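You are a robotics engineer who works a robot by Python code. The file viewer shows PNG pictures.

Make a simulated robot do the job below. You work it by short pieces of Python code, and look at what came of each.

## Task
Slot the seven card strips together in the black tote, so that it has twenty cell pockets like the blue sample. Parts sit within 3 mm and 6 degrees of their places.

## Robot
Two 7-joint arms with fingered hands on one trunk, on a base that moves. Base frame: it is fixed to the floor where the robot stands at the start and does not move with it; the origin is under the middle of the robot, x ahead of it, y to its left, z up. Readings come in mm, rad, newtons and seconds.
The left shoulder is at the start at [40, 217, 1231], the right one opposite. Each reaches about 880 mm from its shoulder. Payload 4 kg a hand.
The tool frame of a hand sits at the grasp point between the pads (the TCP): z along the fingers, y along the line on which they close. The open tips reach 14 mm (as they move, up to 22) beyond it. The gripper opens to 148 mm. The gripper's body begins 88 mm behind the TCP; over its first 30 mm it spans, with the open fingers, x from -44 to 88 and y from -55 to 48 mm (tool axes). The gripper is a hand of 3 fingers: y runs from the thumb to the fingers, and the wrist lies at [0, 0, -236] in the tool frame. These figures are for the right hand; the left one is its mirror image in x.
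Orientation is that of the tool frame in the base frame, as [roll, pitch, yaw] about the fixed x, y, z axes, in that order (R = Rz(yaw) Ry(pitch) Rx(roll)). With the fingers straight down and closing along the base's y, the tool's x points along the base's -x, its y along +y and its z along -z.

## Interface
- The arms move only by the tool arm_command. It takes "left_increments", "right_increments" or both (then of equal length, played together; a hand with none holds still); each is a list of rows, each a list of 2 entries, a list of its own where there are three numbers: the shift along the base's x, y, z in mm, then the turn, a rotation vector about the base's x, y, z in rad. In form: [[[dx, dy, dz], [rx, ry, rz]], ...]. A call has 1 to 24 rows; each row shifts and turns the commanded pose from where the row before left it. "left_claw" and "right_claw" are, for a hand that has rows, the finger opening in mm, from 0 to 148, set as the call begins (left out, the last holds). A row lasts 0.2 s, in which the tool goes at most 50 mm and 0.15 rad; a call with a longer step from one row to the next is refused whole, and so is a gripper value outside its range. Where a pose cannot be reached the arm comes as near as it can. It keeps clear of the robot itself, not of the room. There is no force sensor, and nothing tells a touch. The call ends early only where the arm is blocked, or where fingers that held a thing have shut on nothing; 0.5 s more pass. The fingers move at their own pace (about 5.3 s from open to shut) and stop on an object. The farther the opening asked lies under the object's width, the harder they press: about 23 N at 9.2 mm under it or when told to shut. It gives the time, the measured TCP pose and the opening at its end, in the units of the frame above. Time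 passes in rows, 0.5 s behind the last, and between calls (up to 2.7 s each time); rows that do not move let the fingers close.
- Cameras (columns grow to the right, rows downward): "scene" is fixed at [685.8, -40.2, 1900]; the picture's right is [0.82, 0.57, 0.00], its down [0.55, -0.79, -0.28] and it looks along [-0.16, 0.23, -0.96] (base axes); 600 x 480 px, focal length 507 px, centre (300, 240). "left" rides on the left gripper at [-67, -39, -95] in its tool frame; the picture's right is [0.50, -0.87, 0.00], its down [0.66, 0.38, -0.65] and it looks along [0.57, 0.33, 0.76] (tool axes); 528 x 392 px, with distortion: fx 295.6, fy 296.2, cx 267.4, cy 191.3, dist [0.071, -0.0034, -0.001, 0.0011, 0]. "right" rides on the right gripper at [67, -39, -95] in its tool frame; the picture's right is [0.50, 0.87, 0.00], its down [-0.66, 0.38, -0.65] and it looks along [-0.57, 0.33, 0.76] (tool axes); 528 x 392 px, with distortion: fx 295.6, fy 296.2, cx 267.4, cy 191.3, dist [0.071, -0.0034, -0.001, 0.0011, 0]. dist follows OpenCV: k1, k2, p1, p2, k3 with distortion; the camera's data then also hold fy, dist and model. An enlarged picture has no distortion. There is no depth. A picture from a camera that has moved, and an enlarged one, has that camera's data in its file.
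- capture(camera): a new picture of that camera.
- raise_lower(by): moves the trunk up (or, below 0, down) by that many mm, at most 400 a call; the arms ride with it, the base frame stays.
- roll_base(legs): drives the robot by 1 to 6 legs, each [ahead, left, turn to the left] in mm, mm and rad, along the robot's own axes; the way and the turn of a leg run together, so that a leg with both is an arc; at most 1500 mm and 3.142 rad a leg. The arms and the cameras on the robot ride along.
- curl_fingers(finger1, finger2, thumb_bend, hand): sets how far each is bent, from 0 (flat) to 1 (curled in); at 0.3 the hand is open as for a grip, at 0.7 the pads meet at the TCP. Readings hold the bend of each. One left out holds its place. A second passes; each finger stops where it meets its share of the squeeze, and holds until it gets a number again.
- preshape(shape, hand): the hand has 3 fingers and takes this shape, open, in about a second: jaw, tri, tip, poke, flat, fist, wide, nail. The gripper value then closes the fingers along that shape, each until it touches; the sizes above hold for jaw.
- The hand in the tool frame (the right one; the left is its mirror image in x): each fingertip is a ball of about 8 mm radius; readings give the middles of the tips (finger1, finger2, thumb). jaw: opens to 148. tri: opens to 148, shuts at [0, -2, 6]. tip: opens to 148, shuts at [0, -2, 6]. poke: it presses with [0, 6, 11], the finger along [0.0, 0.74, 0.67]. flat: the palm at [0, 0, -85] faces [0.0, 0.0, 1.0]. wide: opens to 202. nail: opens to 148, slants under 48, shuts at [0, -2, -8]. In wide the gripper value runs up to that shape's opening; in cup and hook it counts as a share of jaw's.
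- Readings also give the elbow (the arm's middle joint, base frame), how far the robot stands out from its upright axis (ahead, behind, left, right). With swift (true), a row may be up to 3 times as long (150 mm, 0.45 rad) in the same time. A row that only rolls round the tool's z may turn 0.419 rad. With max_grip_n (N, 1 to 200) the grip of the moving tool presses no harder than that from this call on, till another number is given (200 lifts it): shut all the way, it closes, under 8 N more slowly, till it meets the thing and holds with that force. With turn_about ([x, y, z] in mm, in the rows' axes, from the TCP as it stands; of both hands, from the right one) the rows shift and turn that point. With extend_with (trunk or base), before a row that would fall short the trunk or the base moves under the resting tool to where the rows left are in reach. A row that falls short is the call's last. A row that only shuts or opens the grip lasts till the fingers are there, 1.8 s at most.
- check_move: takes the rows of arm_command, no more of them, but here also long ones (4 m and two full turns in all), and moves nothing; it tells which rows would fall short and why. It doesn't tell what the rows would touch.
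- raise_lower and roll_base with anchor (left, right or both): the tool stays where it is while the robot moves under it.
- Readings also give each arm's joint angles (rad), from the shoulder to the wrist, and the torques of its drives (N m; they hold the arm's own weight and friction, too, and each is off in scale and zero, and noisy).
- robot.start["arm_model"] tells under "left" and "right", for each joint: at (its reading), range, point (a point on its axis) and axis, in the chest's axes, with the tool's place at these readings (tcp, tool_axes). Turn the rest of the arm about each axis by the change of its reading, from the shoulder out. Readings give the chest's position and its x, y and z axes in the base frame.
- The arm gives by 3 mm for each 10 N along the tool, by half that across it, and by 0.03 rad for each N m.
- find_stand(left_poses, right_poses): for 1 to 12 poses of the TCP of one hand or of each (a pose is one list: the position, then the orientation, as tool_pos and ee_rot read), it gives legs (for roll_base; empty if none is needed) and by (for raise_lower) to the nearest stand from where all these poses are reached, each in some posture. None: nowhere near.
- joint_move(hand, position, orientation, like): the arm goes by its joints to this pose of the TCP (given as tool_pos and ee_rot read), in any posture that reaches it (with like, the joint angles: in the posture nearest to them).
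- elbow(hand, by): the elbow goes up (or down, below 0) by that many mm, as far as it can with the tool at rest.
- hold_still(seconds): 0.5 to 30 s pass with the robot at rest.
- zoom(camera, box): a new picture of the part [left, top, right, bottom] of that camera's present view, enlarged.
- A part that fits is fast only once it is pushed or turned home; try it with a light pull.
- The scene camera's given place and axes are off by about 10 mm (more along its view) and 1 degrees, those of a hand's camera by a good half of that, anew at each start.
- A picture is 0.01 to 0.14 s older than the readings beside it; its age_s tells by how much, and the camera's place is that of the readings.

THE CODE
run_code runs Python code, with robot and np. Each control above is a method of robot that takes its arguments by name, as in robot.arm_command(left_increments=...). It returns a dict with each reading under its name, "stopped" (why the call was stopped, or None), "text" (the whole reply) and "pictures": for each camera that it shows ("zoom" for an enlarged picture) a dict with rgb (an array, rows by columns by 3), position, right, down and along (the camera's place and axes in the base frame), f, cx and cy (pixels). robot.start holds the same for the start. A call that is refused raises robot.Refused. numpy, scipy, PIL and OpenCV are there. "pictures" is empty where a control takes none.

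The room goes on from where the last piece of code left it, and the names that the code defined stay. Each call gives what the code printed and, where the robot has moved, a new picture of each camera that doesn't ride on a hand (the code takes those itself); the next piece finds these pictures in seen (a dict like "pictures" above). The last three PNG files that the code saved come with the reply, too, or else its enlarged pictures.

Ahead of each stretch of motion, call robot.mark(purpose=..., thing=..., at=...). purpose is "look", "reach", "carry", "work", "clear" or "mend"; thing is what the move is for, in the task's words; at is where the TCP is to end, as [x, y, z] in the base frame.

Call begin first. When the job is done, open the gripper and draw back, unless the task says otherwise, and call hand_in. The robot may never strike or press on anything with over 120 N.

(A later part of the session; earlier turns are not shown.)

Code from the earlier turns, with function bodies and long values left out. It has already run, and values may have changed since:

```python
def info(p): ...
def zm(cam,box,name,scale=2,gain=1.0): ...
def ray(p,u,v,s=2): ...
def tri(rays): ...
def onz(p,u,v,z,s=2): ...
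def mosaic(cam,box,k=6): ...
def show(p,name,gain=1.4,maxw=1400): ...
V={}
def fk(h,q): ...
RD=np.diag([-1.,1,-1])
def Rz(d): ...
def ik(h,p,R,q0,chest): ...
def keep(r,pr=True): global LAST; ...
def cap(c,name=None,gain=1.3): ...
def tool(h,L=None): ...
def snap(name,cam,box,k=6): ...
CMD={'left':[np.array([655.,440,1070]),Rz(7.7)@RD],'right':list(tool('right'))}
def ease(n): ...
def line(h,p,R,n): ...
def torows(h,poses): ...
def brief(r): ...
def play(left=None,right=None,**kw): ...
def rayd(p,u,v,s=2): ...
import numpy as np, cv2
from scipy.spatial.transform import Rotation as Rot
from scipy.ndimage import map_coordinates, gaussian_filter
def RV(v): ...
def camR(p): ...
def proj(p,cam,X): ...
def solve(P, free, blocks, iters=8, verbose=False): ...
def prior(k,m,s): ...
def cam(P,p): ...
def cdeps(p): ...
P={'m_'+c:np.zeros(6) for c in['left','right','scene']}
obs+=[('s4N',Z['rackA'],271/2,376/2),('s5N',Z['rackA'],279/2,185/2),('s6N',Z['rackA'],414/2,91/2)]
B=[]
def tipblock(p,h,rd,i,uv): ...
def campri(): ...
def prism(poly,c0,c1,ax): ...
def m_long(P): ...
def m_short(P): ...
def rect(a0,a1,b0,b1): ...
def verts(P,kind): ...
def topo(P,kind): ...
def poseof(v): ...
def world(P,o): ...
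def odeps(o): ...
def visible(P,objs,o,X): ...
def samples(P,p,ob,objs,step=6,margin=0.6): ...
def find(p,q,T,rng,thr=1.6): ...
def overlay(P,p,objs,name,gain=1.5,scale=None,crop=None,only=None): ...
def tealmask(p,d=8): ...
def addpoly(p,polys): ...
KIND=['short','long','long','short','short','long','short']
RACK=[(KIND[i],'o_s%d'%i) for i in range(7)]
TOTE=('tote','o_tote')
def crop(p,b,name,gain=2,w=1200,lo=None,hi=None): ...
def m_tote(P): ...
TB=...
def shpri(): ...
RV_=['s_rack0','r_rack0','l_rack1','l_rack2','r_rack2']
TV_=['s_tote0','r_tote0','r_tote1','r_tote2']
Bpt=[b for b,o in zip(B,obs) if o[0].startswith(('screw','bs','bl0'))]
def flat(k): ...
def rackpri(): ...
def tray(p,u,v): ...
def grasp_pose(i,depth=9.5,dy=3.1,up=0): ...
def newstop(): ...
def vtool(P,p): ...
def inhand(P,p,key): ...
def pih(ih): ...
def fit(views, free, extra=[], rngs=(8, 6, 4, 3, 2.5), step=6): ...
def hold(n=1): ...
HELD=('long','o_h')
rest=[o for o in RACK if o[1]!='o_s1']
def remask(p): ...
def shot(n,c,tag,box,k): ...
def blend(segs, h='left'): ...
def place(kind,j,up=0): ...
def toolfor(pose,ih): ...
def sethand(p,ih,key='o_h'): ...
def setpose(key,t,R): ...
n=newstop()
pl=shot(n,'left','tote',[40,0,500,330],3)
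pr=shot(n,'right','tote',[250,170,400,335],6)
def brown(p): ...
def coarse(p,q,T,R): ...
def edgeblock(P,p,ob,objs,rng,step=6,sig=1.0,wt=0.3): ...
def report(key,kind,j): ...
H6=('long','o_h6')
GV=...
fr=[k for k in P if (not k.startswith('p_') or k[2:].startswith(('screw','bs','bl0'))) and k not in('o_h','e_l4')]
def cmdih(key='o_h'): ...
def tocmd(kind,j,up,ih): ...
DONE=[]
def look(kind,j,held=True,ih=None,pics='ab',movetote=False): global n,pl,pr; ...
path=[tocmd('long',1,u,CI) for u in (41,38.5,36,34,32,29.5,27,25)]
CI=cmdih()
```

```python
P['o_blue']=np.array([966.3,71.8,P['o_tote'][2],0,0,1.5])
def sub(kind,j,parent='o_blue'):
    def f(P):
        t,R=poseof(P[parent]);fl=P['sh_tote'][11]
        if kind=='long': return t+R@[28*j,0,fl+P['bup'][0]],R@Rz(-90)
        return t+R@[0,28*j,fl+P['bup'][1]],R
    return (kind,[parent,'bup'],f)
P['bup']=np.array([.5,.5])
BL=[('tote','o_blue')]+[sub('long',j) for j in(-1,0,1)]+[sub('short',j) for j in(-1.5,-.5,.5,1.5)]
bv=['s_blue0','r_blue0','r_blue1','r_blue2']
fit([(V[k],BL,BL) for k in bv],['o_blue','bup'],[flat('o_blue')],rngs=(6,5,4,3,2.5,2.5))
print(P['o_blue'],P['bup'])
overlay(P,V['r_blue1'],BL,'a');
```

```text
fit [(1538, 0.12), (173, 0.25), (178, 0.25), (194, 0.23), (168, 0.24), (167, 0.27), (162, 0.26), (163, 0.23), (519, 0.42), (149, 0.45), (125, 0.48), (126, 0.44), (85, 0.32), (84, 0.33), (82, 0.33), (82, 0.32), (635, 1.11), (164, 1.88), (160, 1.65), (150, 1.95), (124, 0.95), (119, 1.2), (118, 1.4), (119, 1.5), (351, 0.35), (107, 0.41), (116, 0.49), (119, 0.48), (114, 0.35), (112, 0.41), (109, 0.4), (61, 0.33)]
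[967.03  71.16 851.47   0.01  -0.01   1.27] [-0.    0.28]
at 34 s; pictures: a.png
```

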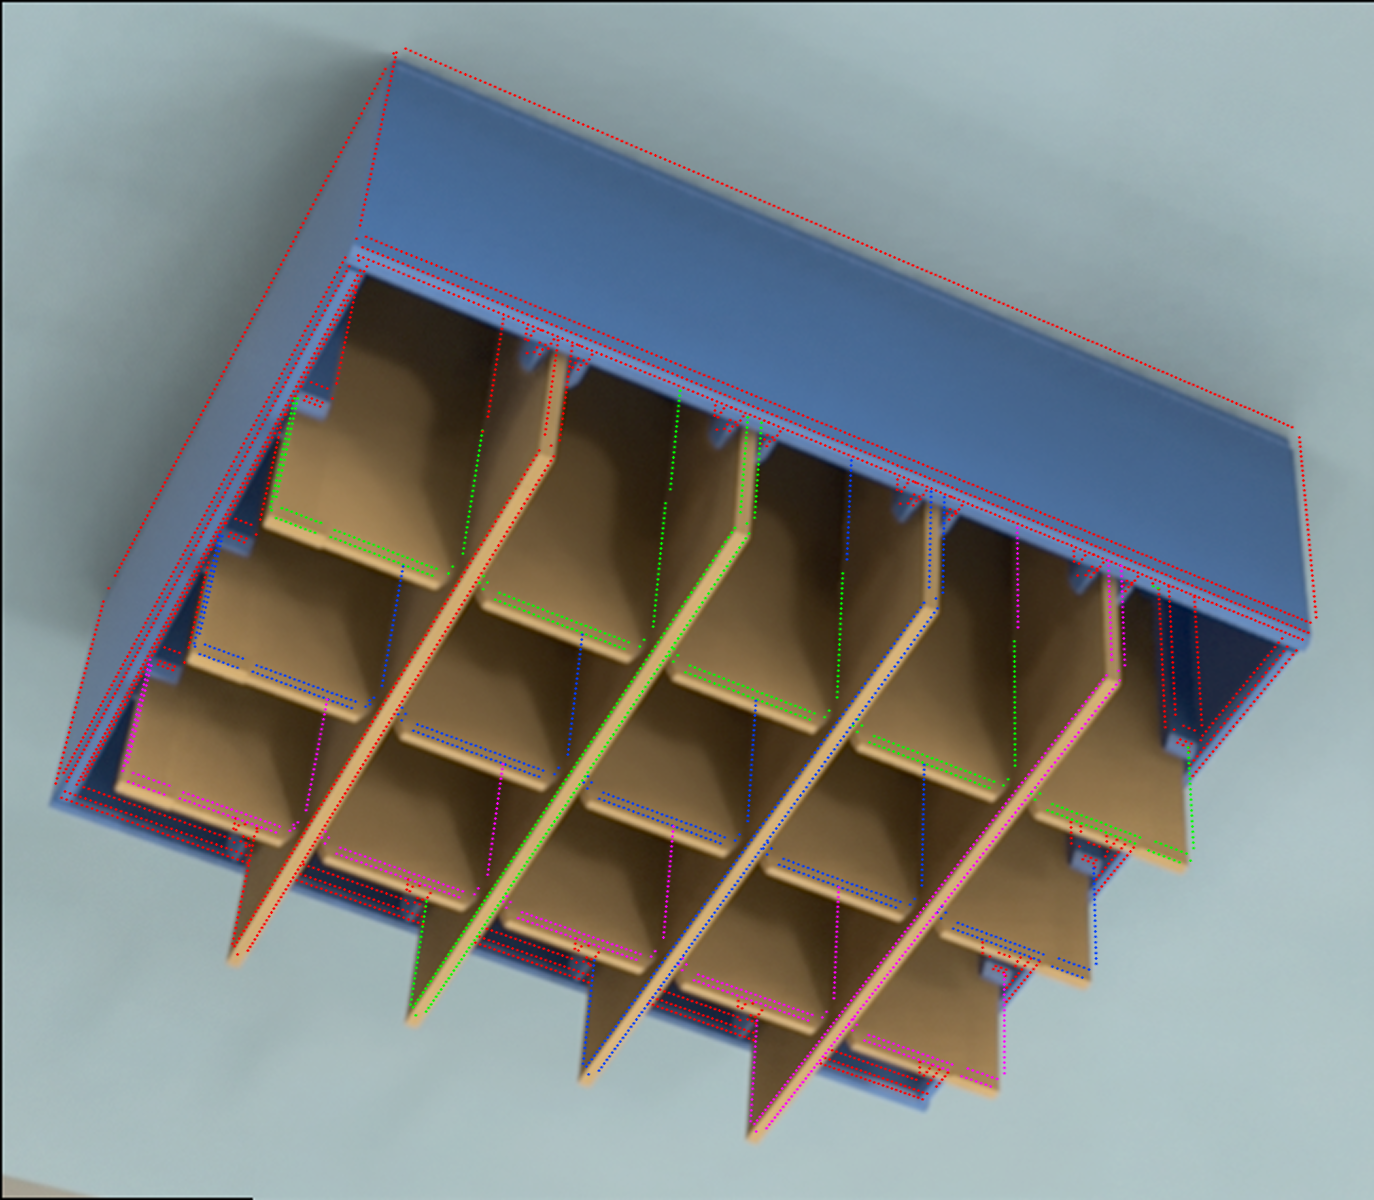

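```python
fit([(V['r_blue1'],BL,BL)],['e_r1'],rngs=(-9,4,3))
GV+=[(V[k],BL,BL) for k in bv];fr+=['o_blue','bup']
fit(GV,fr,[b for b,o in zip(B,obs) if o[0].startswith('screw')]+TB+shpri()+rackpri()+[flat('o_tote'),flat('o_blue')],rngs=(4,3,3,2.5,2.5))
for k in fr:
    if not k.startswith(('p_','e_')): print(k,P[k])
t,R=poseof(P['o_s1']);c,Rc=V['l_rack3']['cmd']['left'];GI=(Rc.T@(t-c),Rc.T@R);print(GI)
GI=(GI[0]+[-0.4,0,0],RD.copy())
def grasp_pose(i,up=0,less=0):
    p,R=toolfor(poseof(P['o_s%d'%i]),GI);return p+R@[0,0,-up-less],R
c0,R0=CMD['left']
robot.mark(purpose='clear',thing='first long card strip',at=(c0+[0,0,45]).tolist())
r=play(hold(1),left_claw=18)
gp,gR=grasp_pose(2,30)
robot.mark(purpose='reach',thing='second long card strip in the rack',at=grasp_pose(2)[0].tolist())
zt=968
path=blend([([c0[0],c0[1],zt],R0,0,7),([gp[0],gp[1],zt],gR,4,23),(gp,gR,18,24)])
r=play(path)
def check_tote(keys,pic=True):
    global pr,n
    n=newstop();pr=shot(n,'right','tote',[250,170,400,320],6);ps=shot(n,'scene','tote',[240,322,340,434],6)
    al_=[TOTE]+DONE
    P['e_r%d'%n]=P['e_r2'].copy()
    fit([(pr,[TOTE],al_)],['e_r%d'%n],rngs=(-10,4,3))
    z=P['o_tote'][2]
    fit([(pr,al_,al_),(ps,al_,al_)],['e_r%d'%n,'o_tote']+[o[1] for o in DONE],[flat('o_tote'),(['o_tote'],lambda P:(P['o_tote'][2:3]-z)/.01,None)],rngs=(5,4,3,2.5))
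    print('tote',P['o_tote'])
    for o in DONE: report(o[1],o[0],PL[o[1]])
    if pic: overlay(P,pr,al_,'b',gain=1.8,only=DONE,scale=1.2);overlay(P,ps,al_,'c',gain=1.8,only=[],scale=1.5)
PL={}
def done(i,j,up=0):
    k='d_%d'%i;setpose(k,*place(KIND[i],j,up));DONE.append((KIND[i],k));PL[k]=j
    RACKN[:]=[o for o in RACKN if o[1]!='o_s%d'%i]
RACKN=list(RACK);done(1,1)
def check_rack(i):
    p=shot(n,'left','rack',[0,0,440,300],2.5);ps=shot(n,'scene','rack',[376,104,490,232],6)
    fit([(p,RACKN,RACKN)],['e_l%d'%n],rngs=(-10,5,4,3))
    old=P['o_s%d'%i].copy();ob=RACK[i]
    fit([(p,[ob],RACKN),(ps,[ob],RACKN)],[ob[1]],[prior(ob[1],old,[.3,.1,.02,1,.02,.1])],rngs=(5,4,3))
    print('strip change',P[ob[1]]-old,'tcp-cmd',vtool(P,p)[0]-CMD['left'][0],'ref',vtool(P,V['l_rack3'])[0]-V['l_rack3']['cmd']['left'][0]);pih(inhand(P,p,ob[1]))
    overlay(P,p,RACKN,'a',scale=1.1)
check_tote(None);check_rack(2)
```

```text
fit [(814, 0.25), (172, 0.3), (167, 0.31), (160, 0.41), (127, 0.37), (123, 0.41), (124, 0.4), (124, 0.36)]
fit [(199, 0.2), (248, 0.13), (210, 0.15), (184, 0.12), (169, 0.13), (215, 0.17), (161, 0.12), (286, 0.23), (295, 0.39), (259, 0.36), (153, 0.29), (153, 0.28), (154, 0.43), (36, 0.22), (205, 0.12), (274, 0.37), (329, 0.22), (344, 0.07), (331, 0.06), (414, 0.13), (253, 0.09), (233, 0.16), (365, 0.34), (320, 0.17), (223, 0.18), (174, 0.18), (221, 0.17), (48, 0.1), (250, 0.24), (71, 0.69), (42, 0.73), (10, 0.6), (190, 0.28), (380, 0.43), (279, 0.19), (233, 0.16), (164, 0.21), (82, 0.12), (21, 0.12), (1891, 0.15), (2217, 0.21), (1817, 0.17), (2101, 0.18), (1404, 0.16), (449, 0.41), (1499, 0.18), (328, 0.45), (247, 0.2), (219, 0.08), (149, 0.07), (51, 0.11), (9, 0.11), (1542, 0.11), (174, 0.06), (179, 0.05), (194, 0.07), (169, 0.16), (167, 0.2), (163, 0.18), (164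, 0.17), (499, 0.44), (149, 0.54), (126, 0.52), (126, 0.41), (85, 0.28), (84, 0.32), (82, 0.32), (82, 0.29), (821, 0.19), (171, 0.31), (168, 0.35), (158, 0.42), (127, 0.32), (123, 0.35), (124, 0.36), (124, 0.3), (333, 0.32), (107, 0.47), (118, 0.51), (121, 0.54), (114, 0.3), (112, 0.28), (109, 0.32), (69, 0.27)]
m_left [-4.42  0.21  5.13  0.36 -0.22  0.45]
m_right [-1.26 -5.8  -2.56  0.11 -0.1  -0.04]
m_scene [-2.78 -2.12 -2.82 -0.55 -0.07  0.06]
rt [8.05]
pitch [28.01 28.02]
sh_long [139.04  61.71   1.34   2.     2.52  31.83   2.2    3.02   6.02   8.3    7.5 ]
sh_short [111.02  61.59   2.09   2.82  31.06   2.03   2.54   6.08   7.99]
sh_tote [118.01 146.02  44.2    3.03   4.47   2.91   2.67  44.18   1.83   5.03   9.37   2.3    0.74   1.38   0.78   2.67]
o_s0 [667.58 400.45 858.71   1.71  -0.     7.8 ]
o_s1 [663.24 432.08 858.72  -1.72  -0.01   7.8 ]
o_s2 [659.01 463.88 858.63  -1.65   0.01   7.8 ]
o_s3 [654.6  495.84 858.71  -1.56   0.03   7.83]
o_s4 [650.28 527.62 858.72   2.08   0.01   7.83]
o_s5 [646.01 558.95 858.61  -1.72  -0.01   7.79]
o_s6 [641.61 590.99 858.71   2.05   0.     7.82]
o_tote [663.11 -47.47 851.21   0.    -0.01   5.74]
o_h6 [691.42 -43.92 896.18   0.12   0.1  -84.44]
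o_blue [967.    71.07 851.35   0.01   0.     1.27]
bup [0.35 0.34]
(array([ 0.75, -2.24, 58.99]), array([[-1.,  0.,  0.],
       [ 0.,  1., -0.],
       [-0., -0., -1.]]))
t 34.8 stopped None pos [693.2 -46.1 909.6] err [-1.12  0.04 -0.93] rot err deg [0.   0.06 0.3 ] gap 18.2 tips [[-14.3, 8.4, 5.8], [14.1, 7.9, 5.2], [0.8, -16.9, 5.7]] bend [0.66, 0.65, 0.65]
  q [1.581, 0.093, -1.855, 1.571, -1.995, 1.524, -2.005] tau [19.51, -0.57, 6.41, -0.78, 0.05, 0.03, -0.02] chest [235.5, -2.4, 1230.6]
t 40.9 stopped None pos [658.1 468.1 949.1] err [-0.61 -0.59  1.57] rot err deg [-0.19  0.26 -0.03] gap 18.3 tips [[-15.1, 7.9, 5.7], [14.5, 7.7, 5.1], [0.8, -16.9, 5.7]] bend [0.65, 0.65, 0.65]
  q [1.681, 1.311, -1.854, 1.74, -2.039, 1.648, -1.508] tau [12.08, -2.16, 6.21, -0.44, 0.0, 0.12, 0.07] chest [233.7, 0.5, 1229.9]
fit [(1526, 0.21)]
fit [(1527, 0.2), (377, 0.53), (1774, 0.15), (161, 0.33)]
tote [662.6  -47.46 851.21   0.    -0.01   5.77]
d_1 vs place (along, across, up): shoulders [-1.53  0.82 -1.11] [-1.53  1.14 -1.24] top [-1.48  0.35 -1.18] bottom [-1.54  1.07 -1.17] rot [0.68 0.06 0.13]
fit [(124, 0.18), (271, 0.33), (178, 0.15), (210, 0.11), (231, 0.21), (81, 0.27)]
fit [(272, 0.32), (223, 0.15)]
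strip change [-0.08 -0.06  0.   -0.05 -0.   -0.01] tcp-cmd [-0.19  0.68 -0.75] ref [ 0.53  0.99 -0.89]
in hand: top centre [ 0.22 -2.89 26.77] bottom centre [-0.08 -2.77 88.27] rot [-0.11 -0.28 -0.12]
at 41 s; pictures: scene, b.png, c.png, a.png
```

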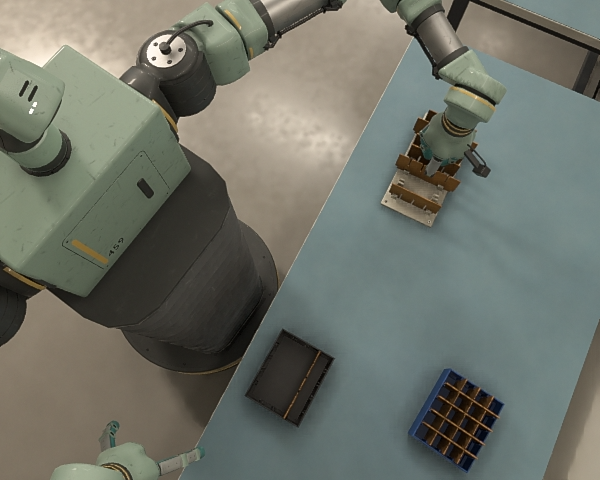

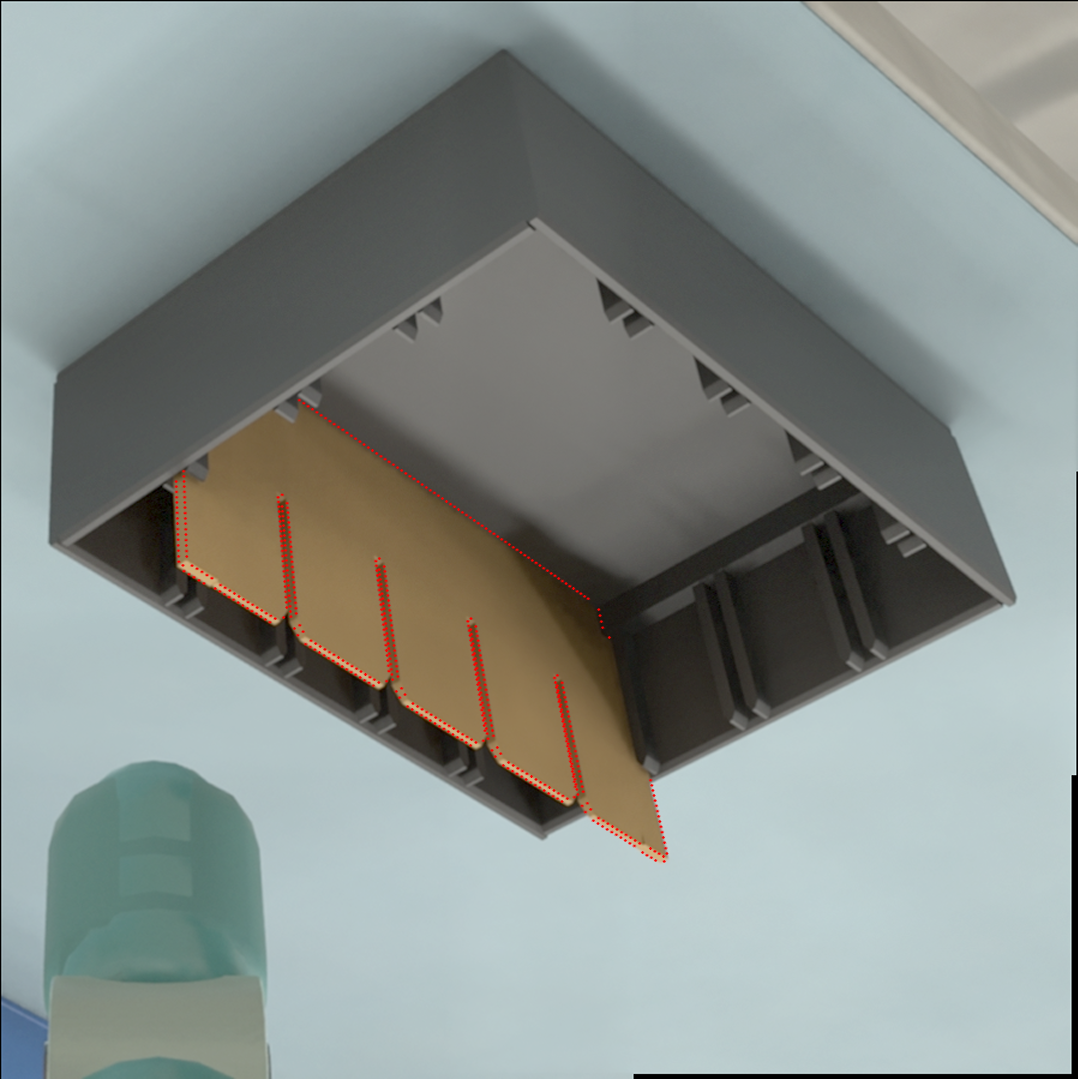

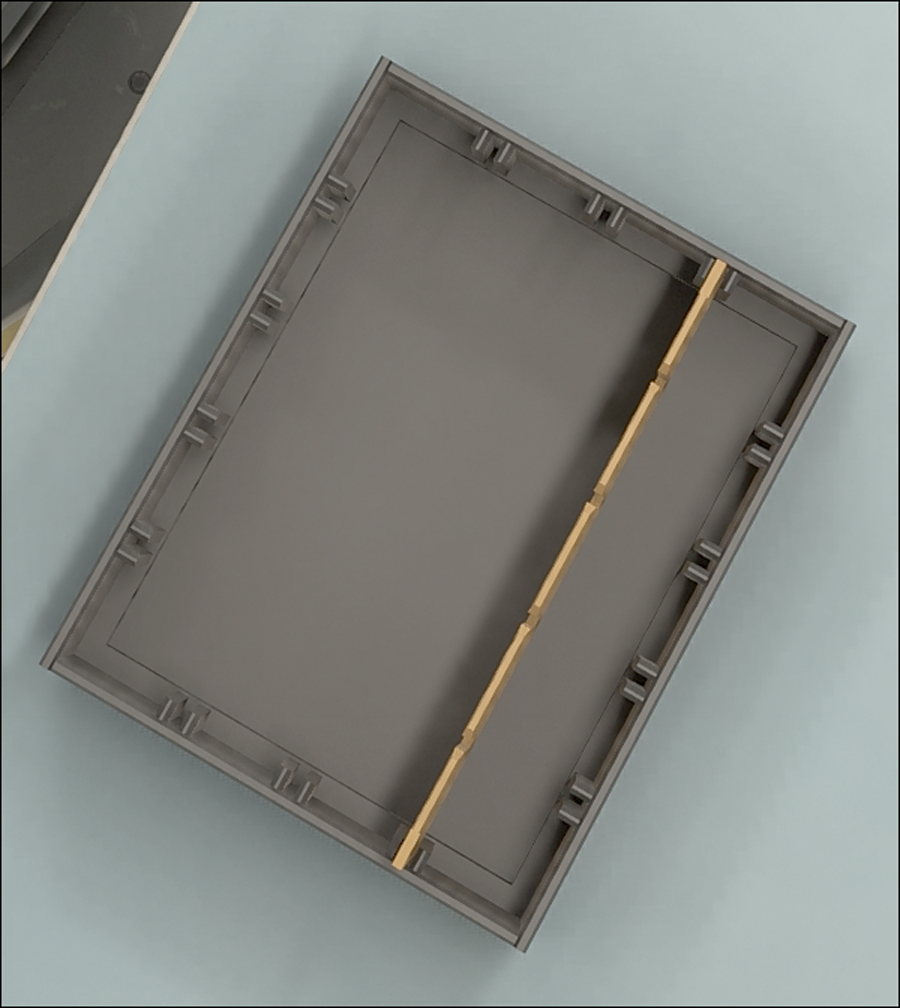

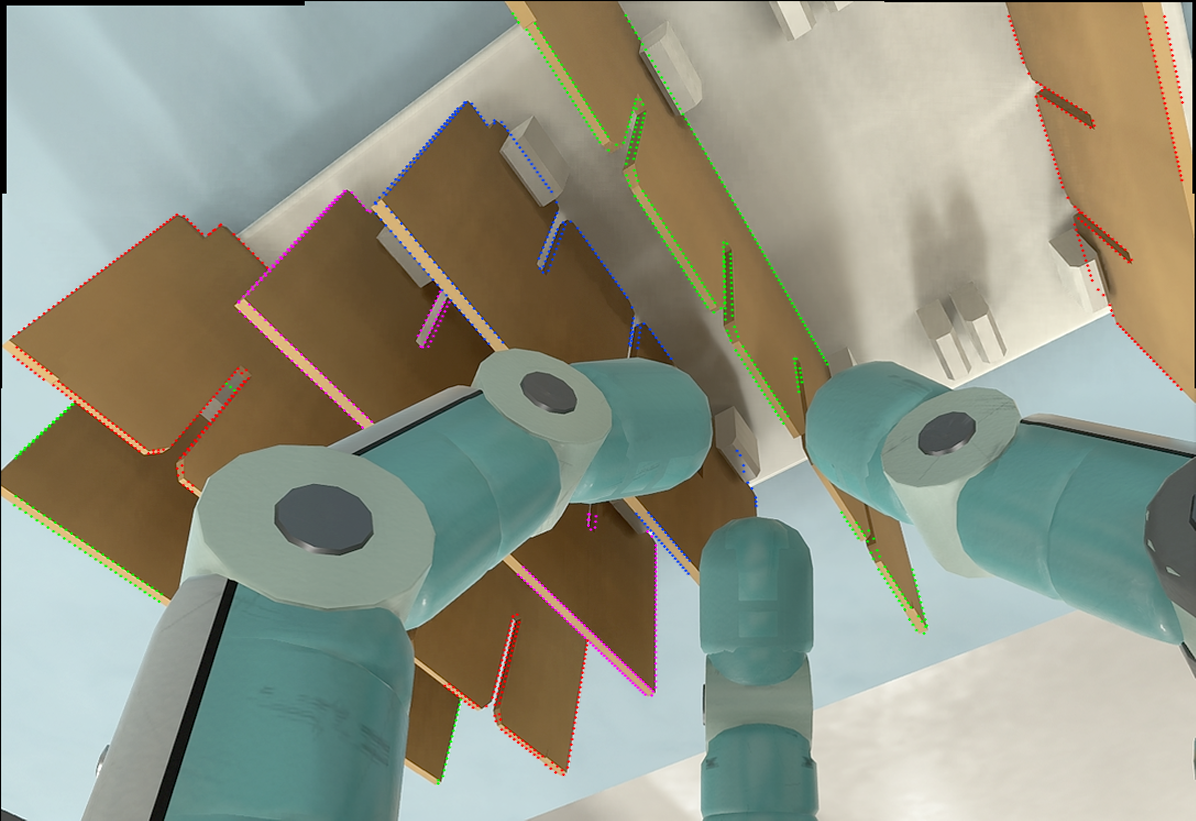

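```python
t,R=poseof(P['o_h6']);c,Rc=V['l_tote6']['cmd']['left'];CI0=(Rc.T@(t-c)+[-0.4,0,0],Rc.T@R)
def donepri(loose=False):
    out=[]
    for kind,k in DONE:
        def f(P,kind=kind,k=k):
            t0,R0=place(kind,PL[k],0.35);t,R=poseof(P[k]);d=R0.T@(t-t0)
            return np.r_[d[0]/.3,d[1]/.2,d[2]/(5 if loose else .01),P[k][4]/(2 if loose else .02)]
        out.append(([k,'o_tote'],f,None))
    return out
def check_tote(pic=True,loose=False):
    global pr,n
    er=P['e_'+pr['stop']].copy() if False else P['e_r2'].copy()
    n=newstop();pr=shot(n,'right','tote',[250,170,400,320],6);ps=shot(n,'scene','tote',[240,322,340,434],6)
    al_=[TOTE]+DONE;P['e_r%d'%n]=er;z=P['o_tote'][2];tp=[flat('o_tote'),(['o_tote'],lambda P:(P['o_tote'][2:3]-z)/.01,None)]
    fit([(ps,[TOTE],al_)],['o_tote'],tp,rngs=(-10,4,3))
    for kind,k in DONE: setpose(k,*place(kind,PL[k],.35))
    fit([(pr,[TOTE],al_)],['e_r%d'%n],rngs=(-10,4,3))
    fit([(pr,al_,al_),(ps,al_,al_)],['e_r%d'%n,'o_tote']+[o[1] for o in DONE],tp+donepri(loose),rngs=(5,4,3,2.5))
    print('tote',P['o_tote'])
    for o in DONE: report(o[1],o[0],PL[o[1]])
    if pic: overlay(P,pr,al_,'b',gain=1.8,only=DONE,scale=1.2);overlay(P,ps,al_,'c',gain=1.8,only=[],scale=1.3)
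check_tote(False)
def pick(i,name,less=0):
    gp,gR=grasp_pose(i,0,less)
    robot.mark(purpose='reach',thing=name+' in the rack',at=gp.tolist())
    play(blend([(gp,gR,0,6)]))
    r=play(hold(1),left_claw=0,max_grip_n=12)
    return r
def prof(s,a=0.3):
    s=np.clip(s,0,1);v=1/(1-a)
    f=lambda x:v*(x/2-a/(2*np.pi)*np.sin(np.pi*x/a))
    return f(s) if s<a else 1-f(1-s) if s>1-a else v*(s-a/2)
def blend(segs,h='left'):
    p0,R0=CMD[h];n=max(s[3] for s in segs);out=[]
    for k in range(1,n+1):
        p,R=p0.copy(),R0.copy();pp,Rp_=p0,R0
        for tp_,tR_,a,b in segs:
            s=np.clip((k-a)/(b-a),0,1);s=prof(s) if b-a>14 else 0.5-0.5*np.cos(np.pi*s)
            p=p+(np.array(tp_)-pp)*s;R=Rot.from_rotvec(Rot.from_matrix(tR_@Rp_.T).as_rotvec()*s).as_matrix()@R;pp,Rp_=np.array(tp_),tR_
        out.append((p,R))
    return out
def carry(i,j,name,ih,up):
    tp_,tR_=tocmd(KIND[i],j,up,ih);c0,R0=CMD['left'];top=c0+R0@[0,0,-84]
    robot.mark(purpose='carry',thing=name+' into the black tote',at=tocmd(KIND[i],j,0 if KIND[i]=='long' else 20,ih)[0].tolist())
    return play(blend([(top,R0,0,7),([tp_[0],tp_[1],top[2]],tR_,5,23),(tp_,tR_,18,24)]))
r=pick(2,'second long card strip')
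if r['stopped'] is None and r['left_finger_gap']>1:
    r=carry(2,0,'second long card strip',CI0,44)
    look('long',0,ih=CI0)
```

```text
fit [(1780, 0.14)]
fit [(1515, 0.2)]
fit [(1518, 0.2), (293, 0.84), (1771, 0.15), (175, 0.37)]
tote [662.59 -47.45 851.21   0.    -0.01   5.77]
d_1 vs place (along, across, up): shoulders [-0.63 -0.62  0.34] [-0.63 -0.37  0.36] top [-0.63  0.37  0.34] bottom [-0.63 -0.63  0.35] rot [-0.93 -0.01  0.1 ]
t 42.4 stopped None pos [658.2 467.2 917.9] err [-0.54 -0.62  0.36] rot err deg [-0.14  0.26 -0.03] gap 18.3 tips [[-15.1, 7.9, 5.7], [14.5, 7.7, 5.1], [0.8, -16.9, 5.7]] bend [0.65, 0.65, 0.65]
  q [1.604, 1.297, -1.857, 1.723, -2.028, 1.553, -1.468] tau [11.67, -0.34, 6.35, -0.4, -0.04, -0.06, 0.03] chest [233.7, 0.5, 1229.9]
t 43.8 stopped None pos [658.2 467.1 917.8] err [-0.54 -0.72  0.26] rot err deg [-0.14  0.26 -0.03] gap 4.7 tips [[-4.9, 4.3, 5.0], [6.8, 5.1, 3.2], [0.1, -7.6, 5.2]] bend [0.71, 0.71, 0.69]
  q [1.604, 1.297, -1.855, 1.724, -2.028, 1.552, -1.468] tau [11.59, -0.57, 6.27, -0.32, 0.01, 0.03, 0.09] chest [233.8, 0.4, 1229.9]
t 49.9 stopped None pos [666.1 -48.8 955.9] err [-0.51 -0.49  0.44] rot err deg [ 0.05 -0.03  0.37] gap 2.8 tips [[-4.9, 4.3, 5.0], [5.7, 5.1, 4.2], [-0.1, -7.2, 6.5]] bend [0.71, 0.7, 0.7]
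  q [1.66, 0.105, -1.806, 1.688, -1.962, 1.588, -1.941] tau [18.83, 0.82, 6.32, -0.81, 0.04, -0.02, 0.04] chest [235.2, -2.9, 1231.8]
fit [(1405, 0.16), (118, 1.04), (1177, 0.2), (109, 2.07)]
fit [(1402, 0.17), (109, 0.69), (263, 1.05), (1173, 0.22), (51, 0.9), (356, 1.21)]
o_h vs place (along, across, up): shoulders [ 3.06  2.83 43.68] [ 3.04  2.6  45.9 ] top [ 2.19  0.76 44.75] bottom [ 3.17  3.01 44.8 ] rot [ 2.1  -0.91 -0.08]
in hand: top centre [-0.47 -3.47 -4.85] bottom centre [-1.38  0.16 56.54] rot [-3.39 -0.83  0.5 ]
cam dev [array([-0.6 ,  0.34,  0.57,  0.02,  0.07, -0.1 ]), array([ 0.49, -0.27,  0.3 ,  0.06, -0.04, -0.07])] tcp-cmd [ 0.24 -0.44 -0.63]
at 50 s; pictures: scene, a.png, b.png
```

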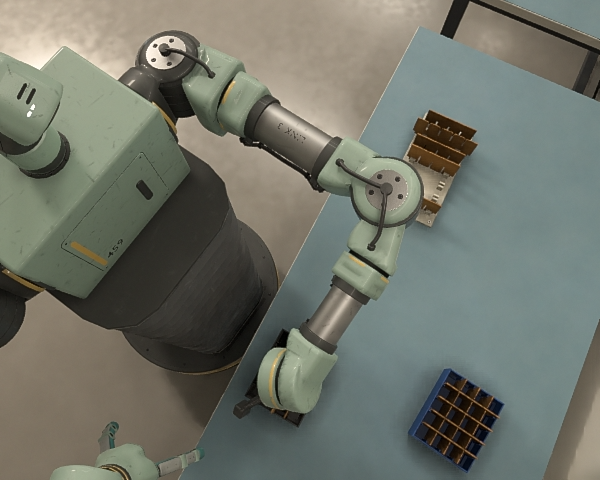

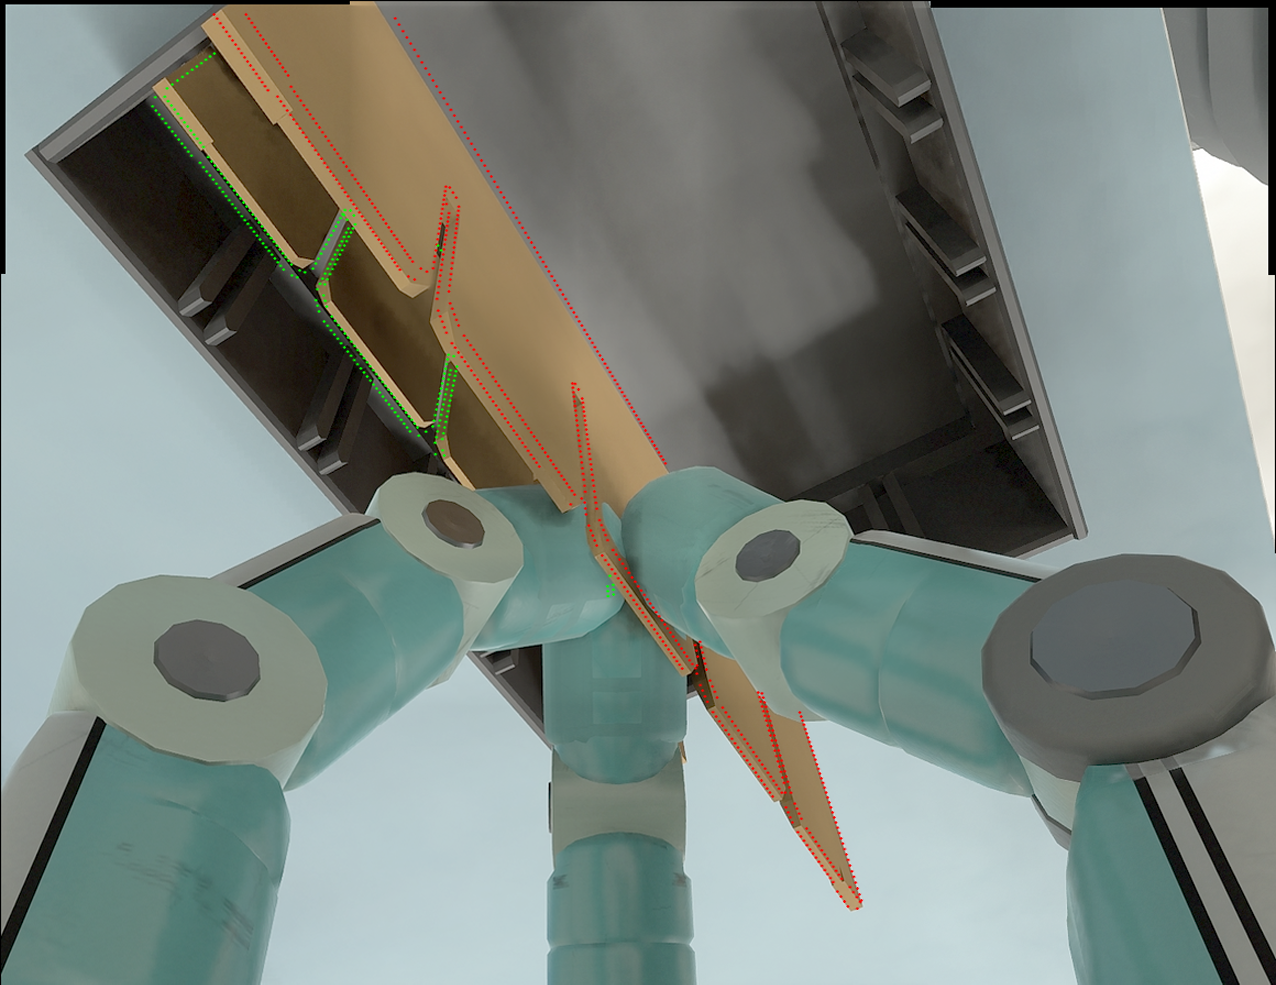

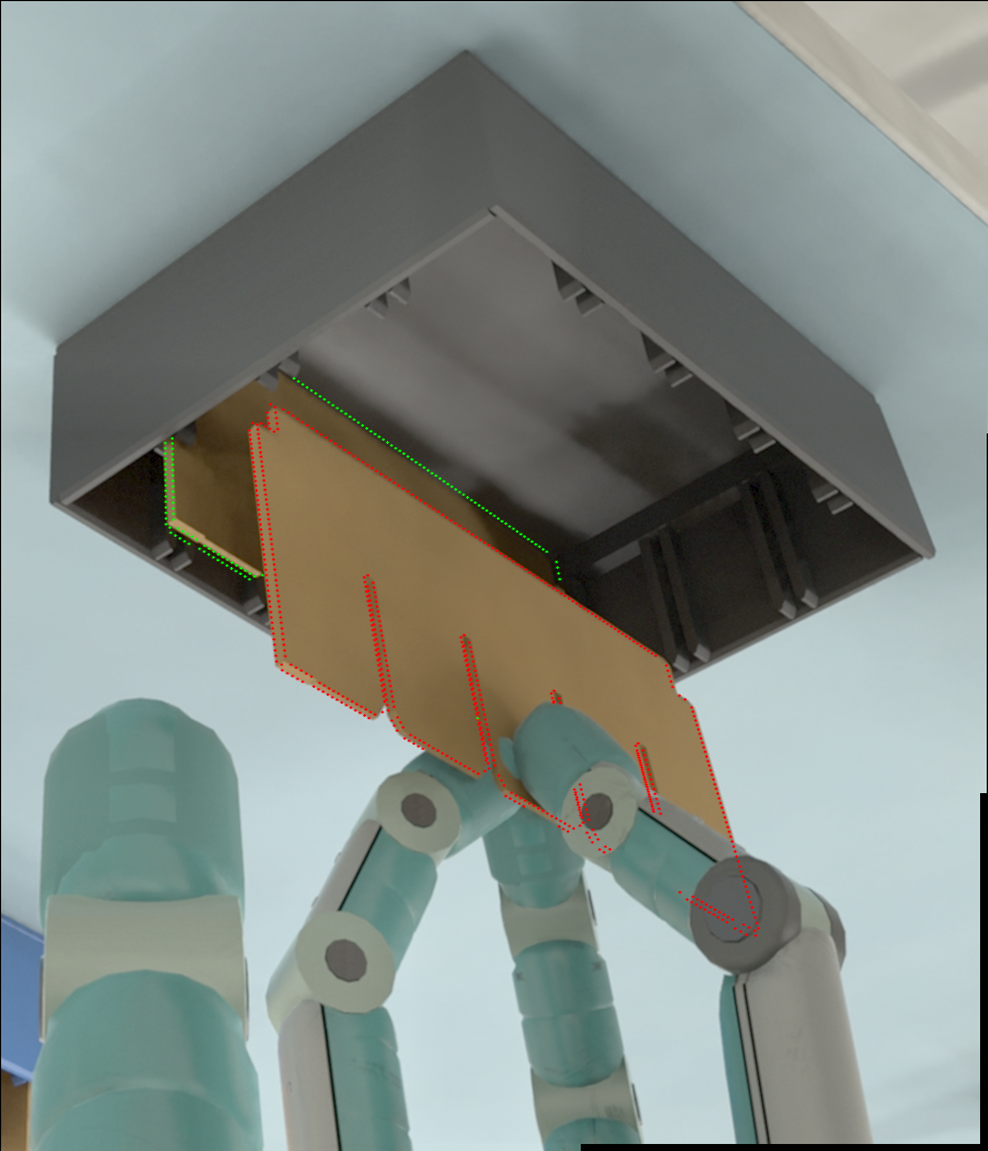

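```python
rs=np.random.RandomState(0)
def multi(ob,pics,al_,extra=[],N=30,sig=(1,1,1,1.5,1,.7),rngs=(14,9,6,4,3,2.5)):
    key=ob[1];S_=[(p,)+samples(P,p,ob,al_,7)[:3] for p in pics];S_=[s for s in S_ if len(s[1])>3]
    def blocks(rng):
        out=[];Wd=world(P,ob)
        for p,A,Bb,S in S_:
            cm=cam(P,p);uv=proj(p,cm,Wd);q=proj(p,cm,Wd[A]+(Wd[Bb]-Wd[A])*S[:,None]);T=uv[Bb]-uv[A];T/=np.linalg.norm(T,axis=1)[:,None]+1e-9
            Nn,off,ok=find(p,q,T,rng,thr=2.0);tg=q+Nn*off[:,None];h,w=p['rgb'].shape[:2]
            ok&=brown(p)[tg[:,1].astype(int).clip(0,h-1),tg[:,0].astype(int).clip(0,w-1)]<2.5
            def fn(P,p=p,cm=cm,A=A[ok],Bb=Bb[ok],S=S[ok],Nn=Nn[ok],tg=tg[ok]):
                Wd=world(P,ob);return ((proj(p,cm,Wd[A]+(Wd[Bb]-Wd[A])*S[:,None])-tg)*Nn).sum(1)
            out.append(([key],fn,max(.7,rng/3),.3))
        return out
    def score():
        Wd=world(P,ob);sc=0
        for p,A,Bb,S in S_:
            cm=cam(P,p);uv=proj(p,cm,Wd);q=proj(p,cm,Wd[A]+(Wd[Bb]-Wd[A])*S[:,None])-.5;T=uv[Bb]-uv[A];T/=np.linalg.norm(T,axis=1)[:,None]+1e-9;Nn=np.c_[-T[:,1],T[:,0]]
            d=np.stack([map_coordinates(g,(q+Nn).T[::-1],order=1)-map_coordinates(g,(q-Nn).T[::-1],order=1) for g in p['_g']],1)
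            sc+=((d**2).mean(1)**.25).sum()
        return sc
    res=[];base=P[key].copy()
    for k in range(N):
        if k>=N//2: base=max(res,key=lambda x:x[0])[1]
        t,R=poseof(base);d=rs.randn(6)*sig*(0 if k==0 else 1 if k<N//2 else .5);R2=R@RV(d[3:]);setpose(key,t+R@(d[:3]+[0,0,45])-R2@[0,0,45],R2)
        for rng in rngs[(k%3 if k<N//2 else 2+k%2):]: solve(P,[key],blocks(rng)+extra,3)
        res.append((score(),P[key].copy()))
    res.sort(key=lambda x:-x[0]);P[key]=res[0][1].copy();print(key,'scores',[int(r[0]) for r in res[:8]],'spread',np.std([r[1] for r in res[:4]],0))
al_=[TOTE]+DONE+[HELD]
multi(DONE[0],[pl,pr,V['s_tote%d'%(n-1)]],al_,donepri(),N=14,sig=(.3,.5,0,1,0,.2),rngs=(8,6,5,4,3,2.5))
multi(HELD,[pl,pr],al_)
es=['e_l%d'%n,'e_r%d'%n]
fit([(pl,al_,al_),(pr,al_,al_)],es+['o_h'],rngs=(3,2.5))
report('d_1','long',1);report('o_h','long',0);pih(inhand(P,pl,'o_h'))
for q,nm in[(pl,'a'),(pr,'b')]: overlay(P,q,al_,nm,gain=1.8,only=[HELD]+DONE,scale=1.1)
```

```text
d_1 scores [2624, 2623, 2619, 2617, 2612, 2609, 2596, 2592] spread [0.01 0.   0.   0.01 0.   0.  ]
o_h scores [3257, 3256, 3256, 3256, 3255, 3254, 3254, 3253] spread [0.02 0.06 0.03 0.01 0.01 0.01]
fit [(1411, 0.15), (177, 0.32), (447, 0.41), (1177, 0.19), (92, 1.07), (358, 0.69)]
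d_1 vs place (along, across, up): shoulders [ 0.36 -0.47  0.35] [ 0.36 -0.39  0.35] top [ 0.36 -0.98  0.35] bottom [ 0.36 -0.35  0.35] rot [ 0.59 -0.    0.03]
o_h vs place (along, across, up): shoulders [ 1.25  2.97 42.76] [ 1.23  4.18 44.41] top [ 0.62  1.83 43.55] bottom [ 1.33  3.83 43.59] rot [ 1.87 -0.67  0.51]
in hand: top centre [ 1.12 -2.31 -3.68] bottom centre [ 0.46  1.03 57.72] rot [-3.12 -0.61 -0.1 ]
at 50 s; pictures: a.png, b.png
```

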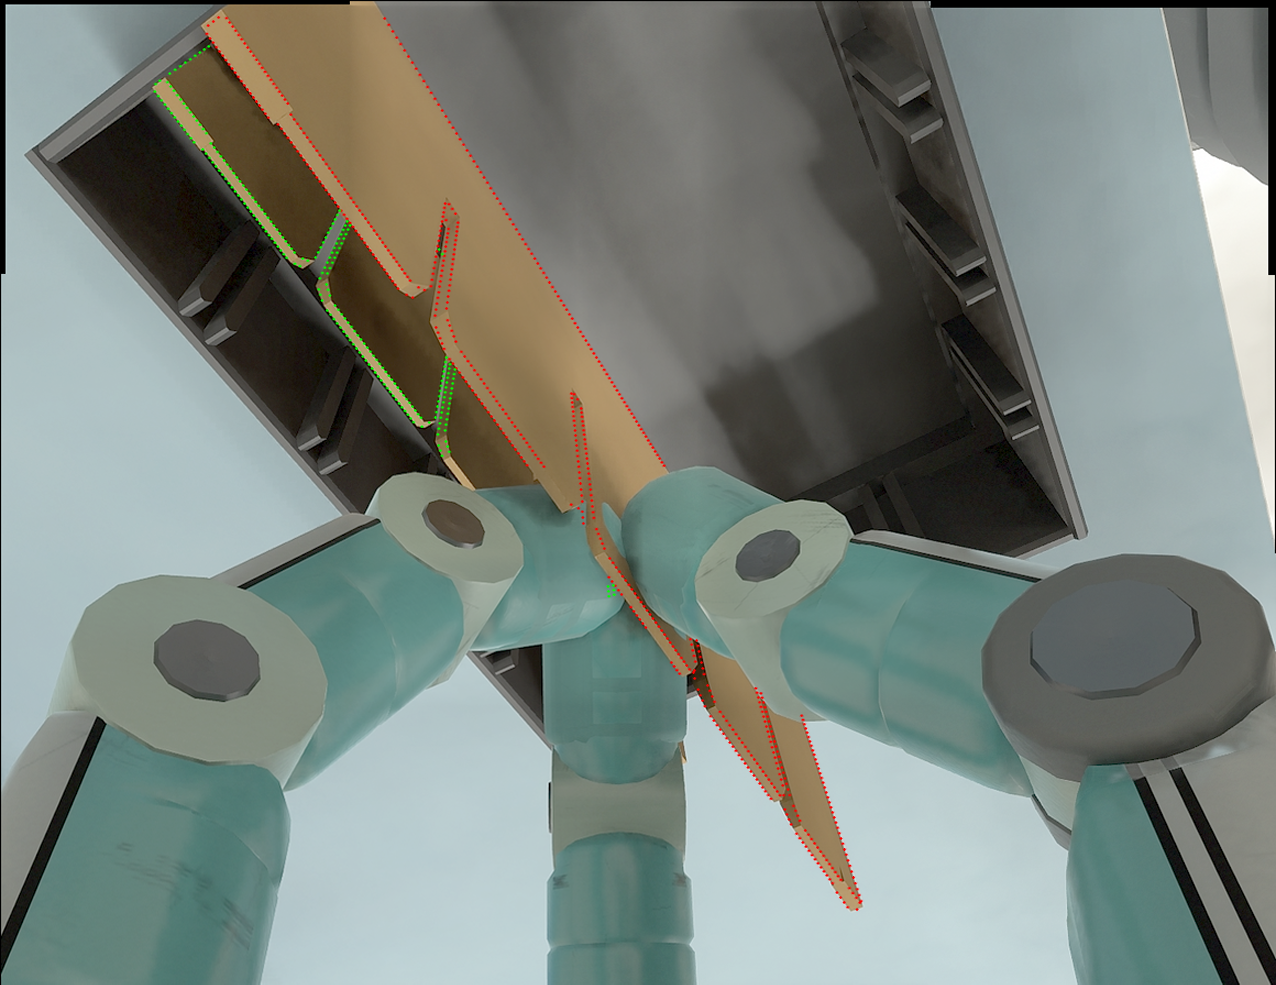

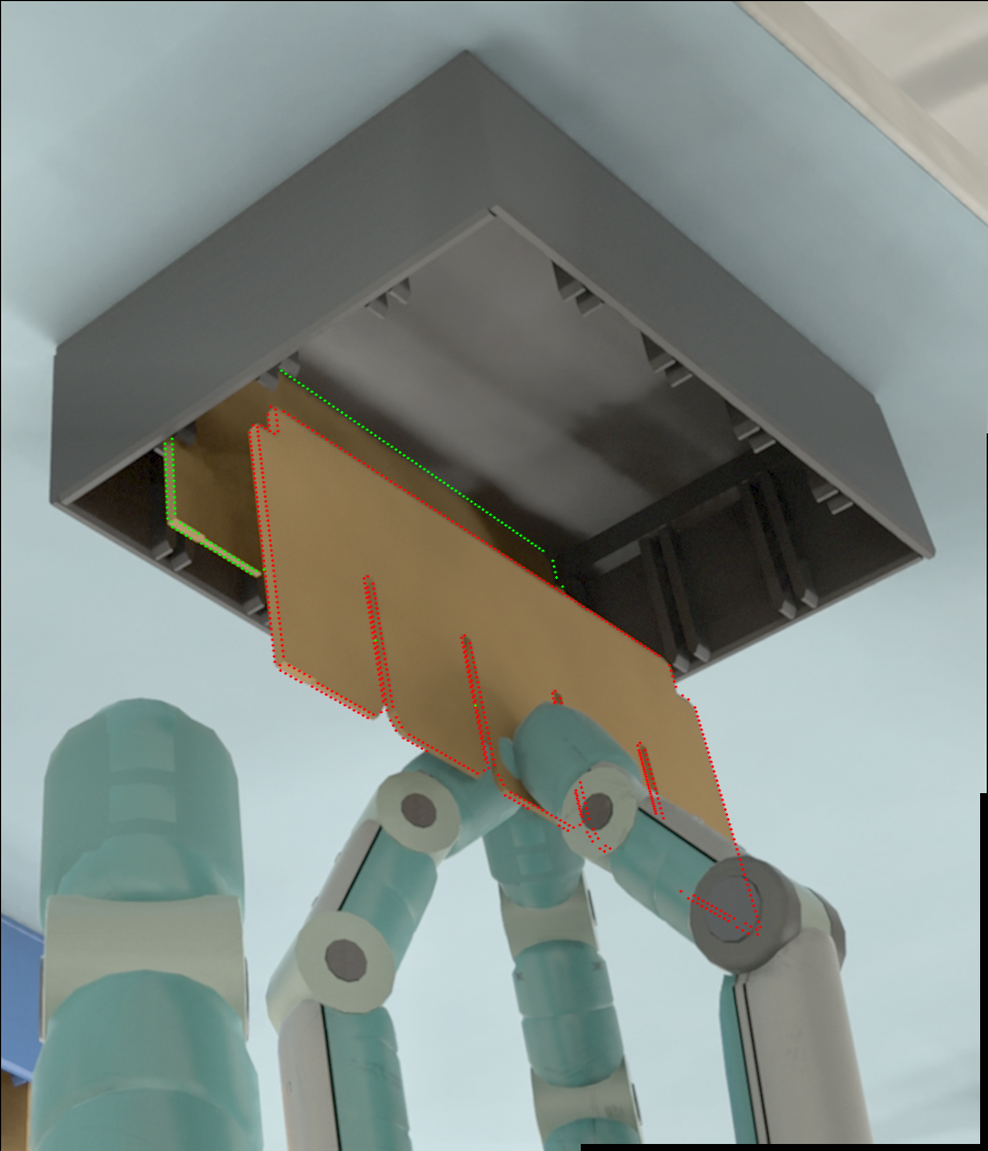

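```python
def look(kind,j,ih=None,pics='ab',N=24,sig=(1,1,1,1.5,1,.7)):
    global pl,pr,n
    n=newstop()
    pl=shot(n,'left','tote',[60,0,480,300],3);pr=shot(n,'right','tote',[250,170,400,345],6)
    H=[(kind,'o_h')];fx=[TOTE]+DONE;al_=fx+H;es=['e_l%d'%n,'e_r%d'%n]
    c,Rc=CMD['left'];setpose('o_h',c+Rc@ih[0],Rc@ih[1])
    fit([(pl,fx,al_),(pr,fx,al_)],es,rngs=(-12,5,4,3))
    multi(H[0],[pl,pr],al_,N=N,sig=sig)
    fit([(pl,al_,al_),(pr,al_,al_)],es+['o_h'],rngs=(3,2.5))
    report('o_h',kind,j);pih(inhand(P,pl,'o_h'))
    print('cam dev',[P[e] for e in es],'tcp-cmd',vtool(P,pl)[0]-CMD['left'][0])
    for q,nm in[(pl,'a'),(pr,'b')]:
        if nm in pics: overlay(P,q,al_,nm,gain=1.8,only=(H+DONE),scale=1.0)
CI=cmdih()
r=play(blend([tocmd('long',0,37.5,CI)+(0,4)]))
look('long',0,CI,N=10,sig=(.5,.5,.5,.5,.4,.3))
```

```text
t 51.1 stopped None pos [665.4 -48.2 950.1] err [ 0.78 -0.33  0.77] rot err deg [ 0.25 -0.11  0.19] gap 3.2 tips [[-4.9, 4.3, 5.0], [5.7, 5.1, 4.2], [-0.1, -7.2, 6.5]] bend [0.71, 0.71, 0.69]
  q [1.648, 0.098, -1.813, 1.662, -1.939, 1.595, -1.979] tau [19.11, 0.48, 6.74, -0.97, 0.13, -0.04, -0.04] chest [235.2, -3.0, 1231.8]
fit [(1437, 0.16), (193, 0.31), (1216, 0.19), (103, 0.84)]
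o_h scores [3301, 3300, 3299, 3299, 3291, 3282, 3131, 2914] spread [0.   0.01 0.   0.   0.   0.  ]
fit [(1436, 0.16), (193, 0.3), (438, 0.44), (1210, 0.2), (108, 0.79), (345, 0.68)]
o_h vs place (along, across, up): shoulders [-1.22  0.   38.32] [-1.23 -0.01 37.38] top [-0.86 -0.15 37.85] bottom [-1.28  0.02 37.85] rot [ 0.16  0.39 -0.  ]
in hand: top centre [ 1.08 -2.29 -3.83] bottom centre [ 0.63  0.92 57.58] rot [-2.99 -0.42 -0.19]
cam dev [array([ 1.37,  0.54,  0.54,  0.1 , -0.22, -0.06]), array([ 0.63, -0.3 ,  0.33,  0.04, -0.03, -0.05])] tcp-cmd [-0.08  0.44 -0.43]
at 51 s; pictures: scene, a.png, b.png
```

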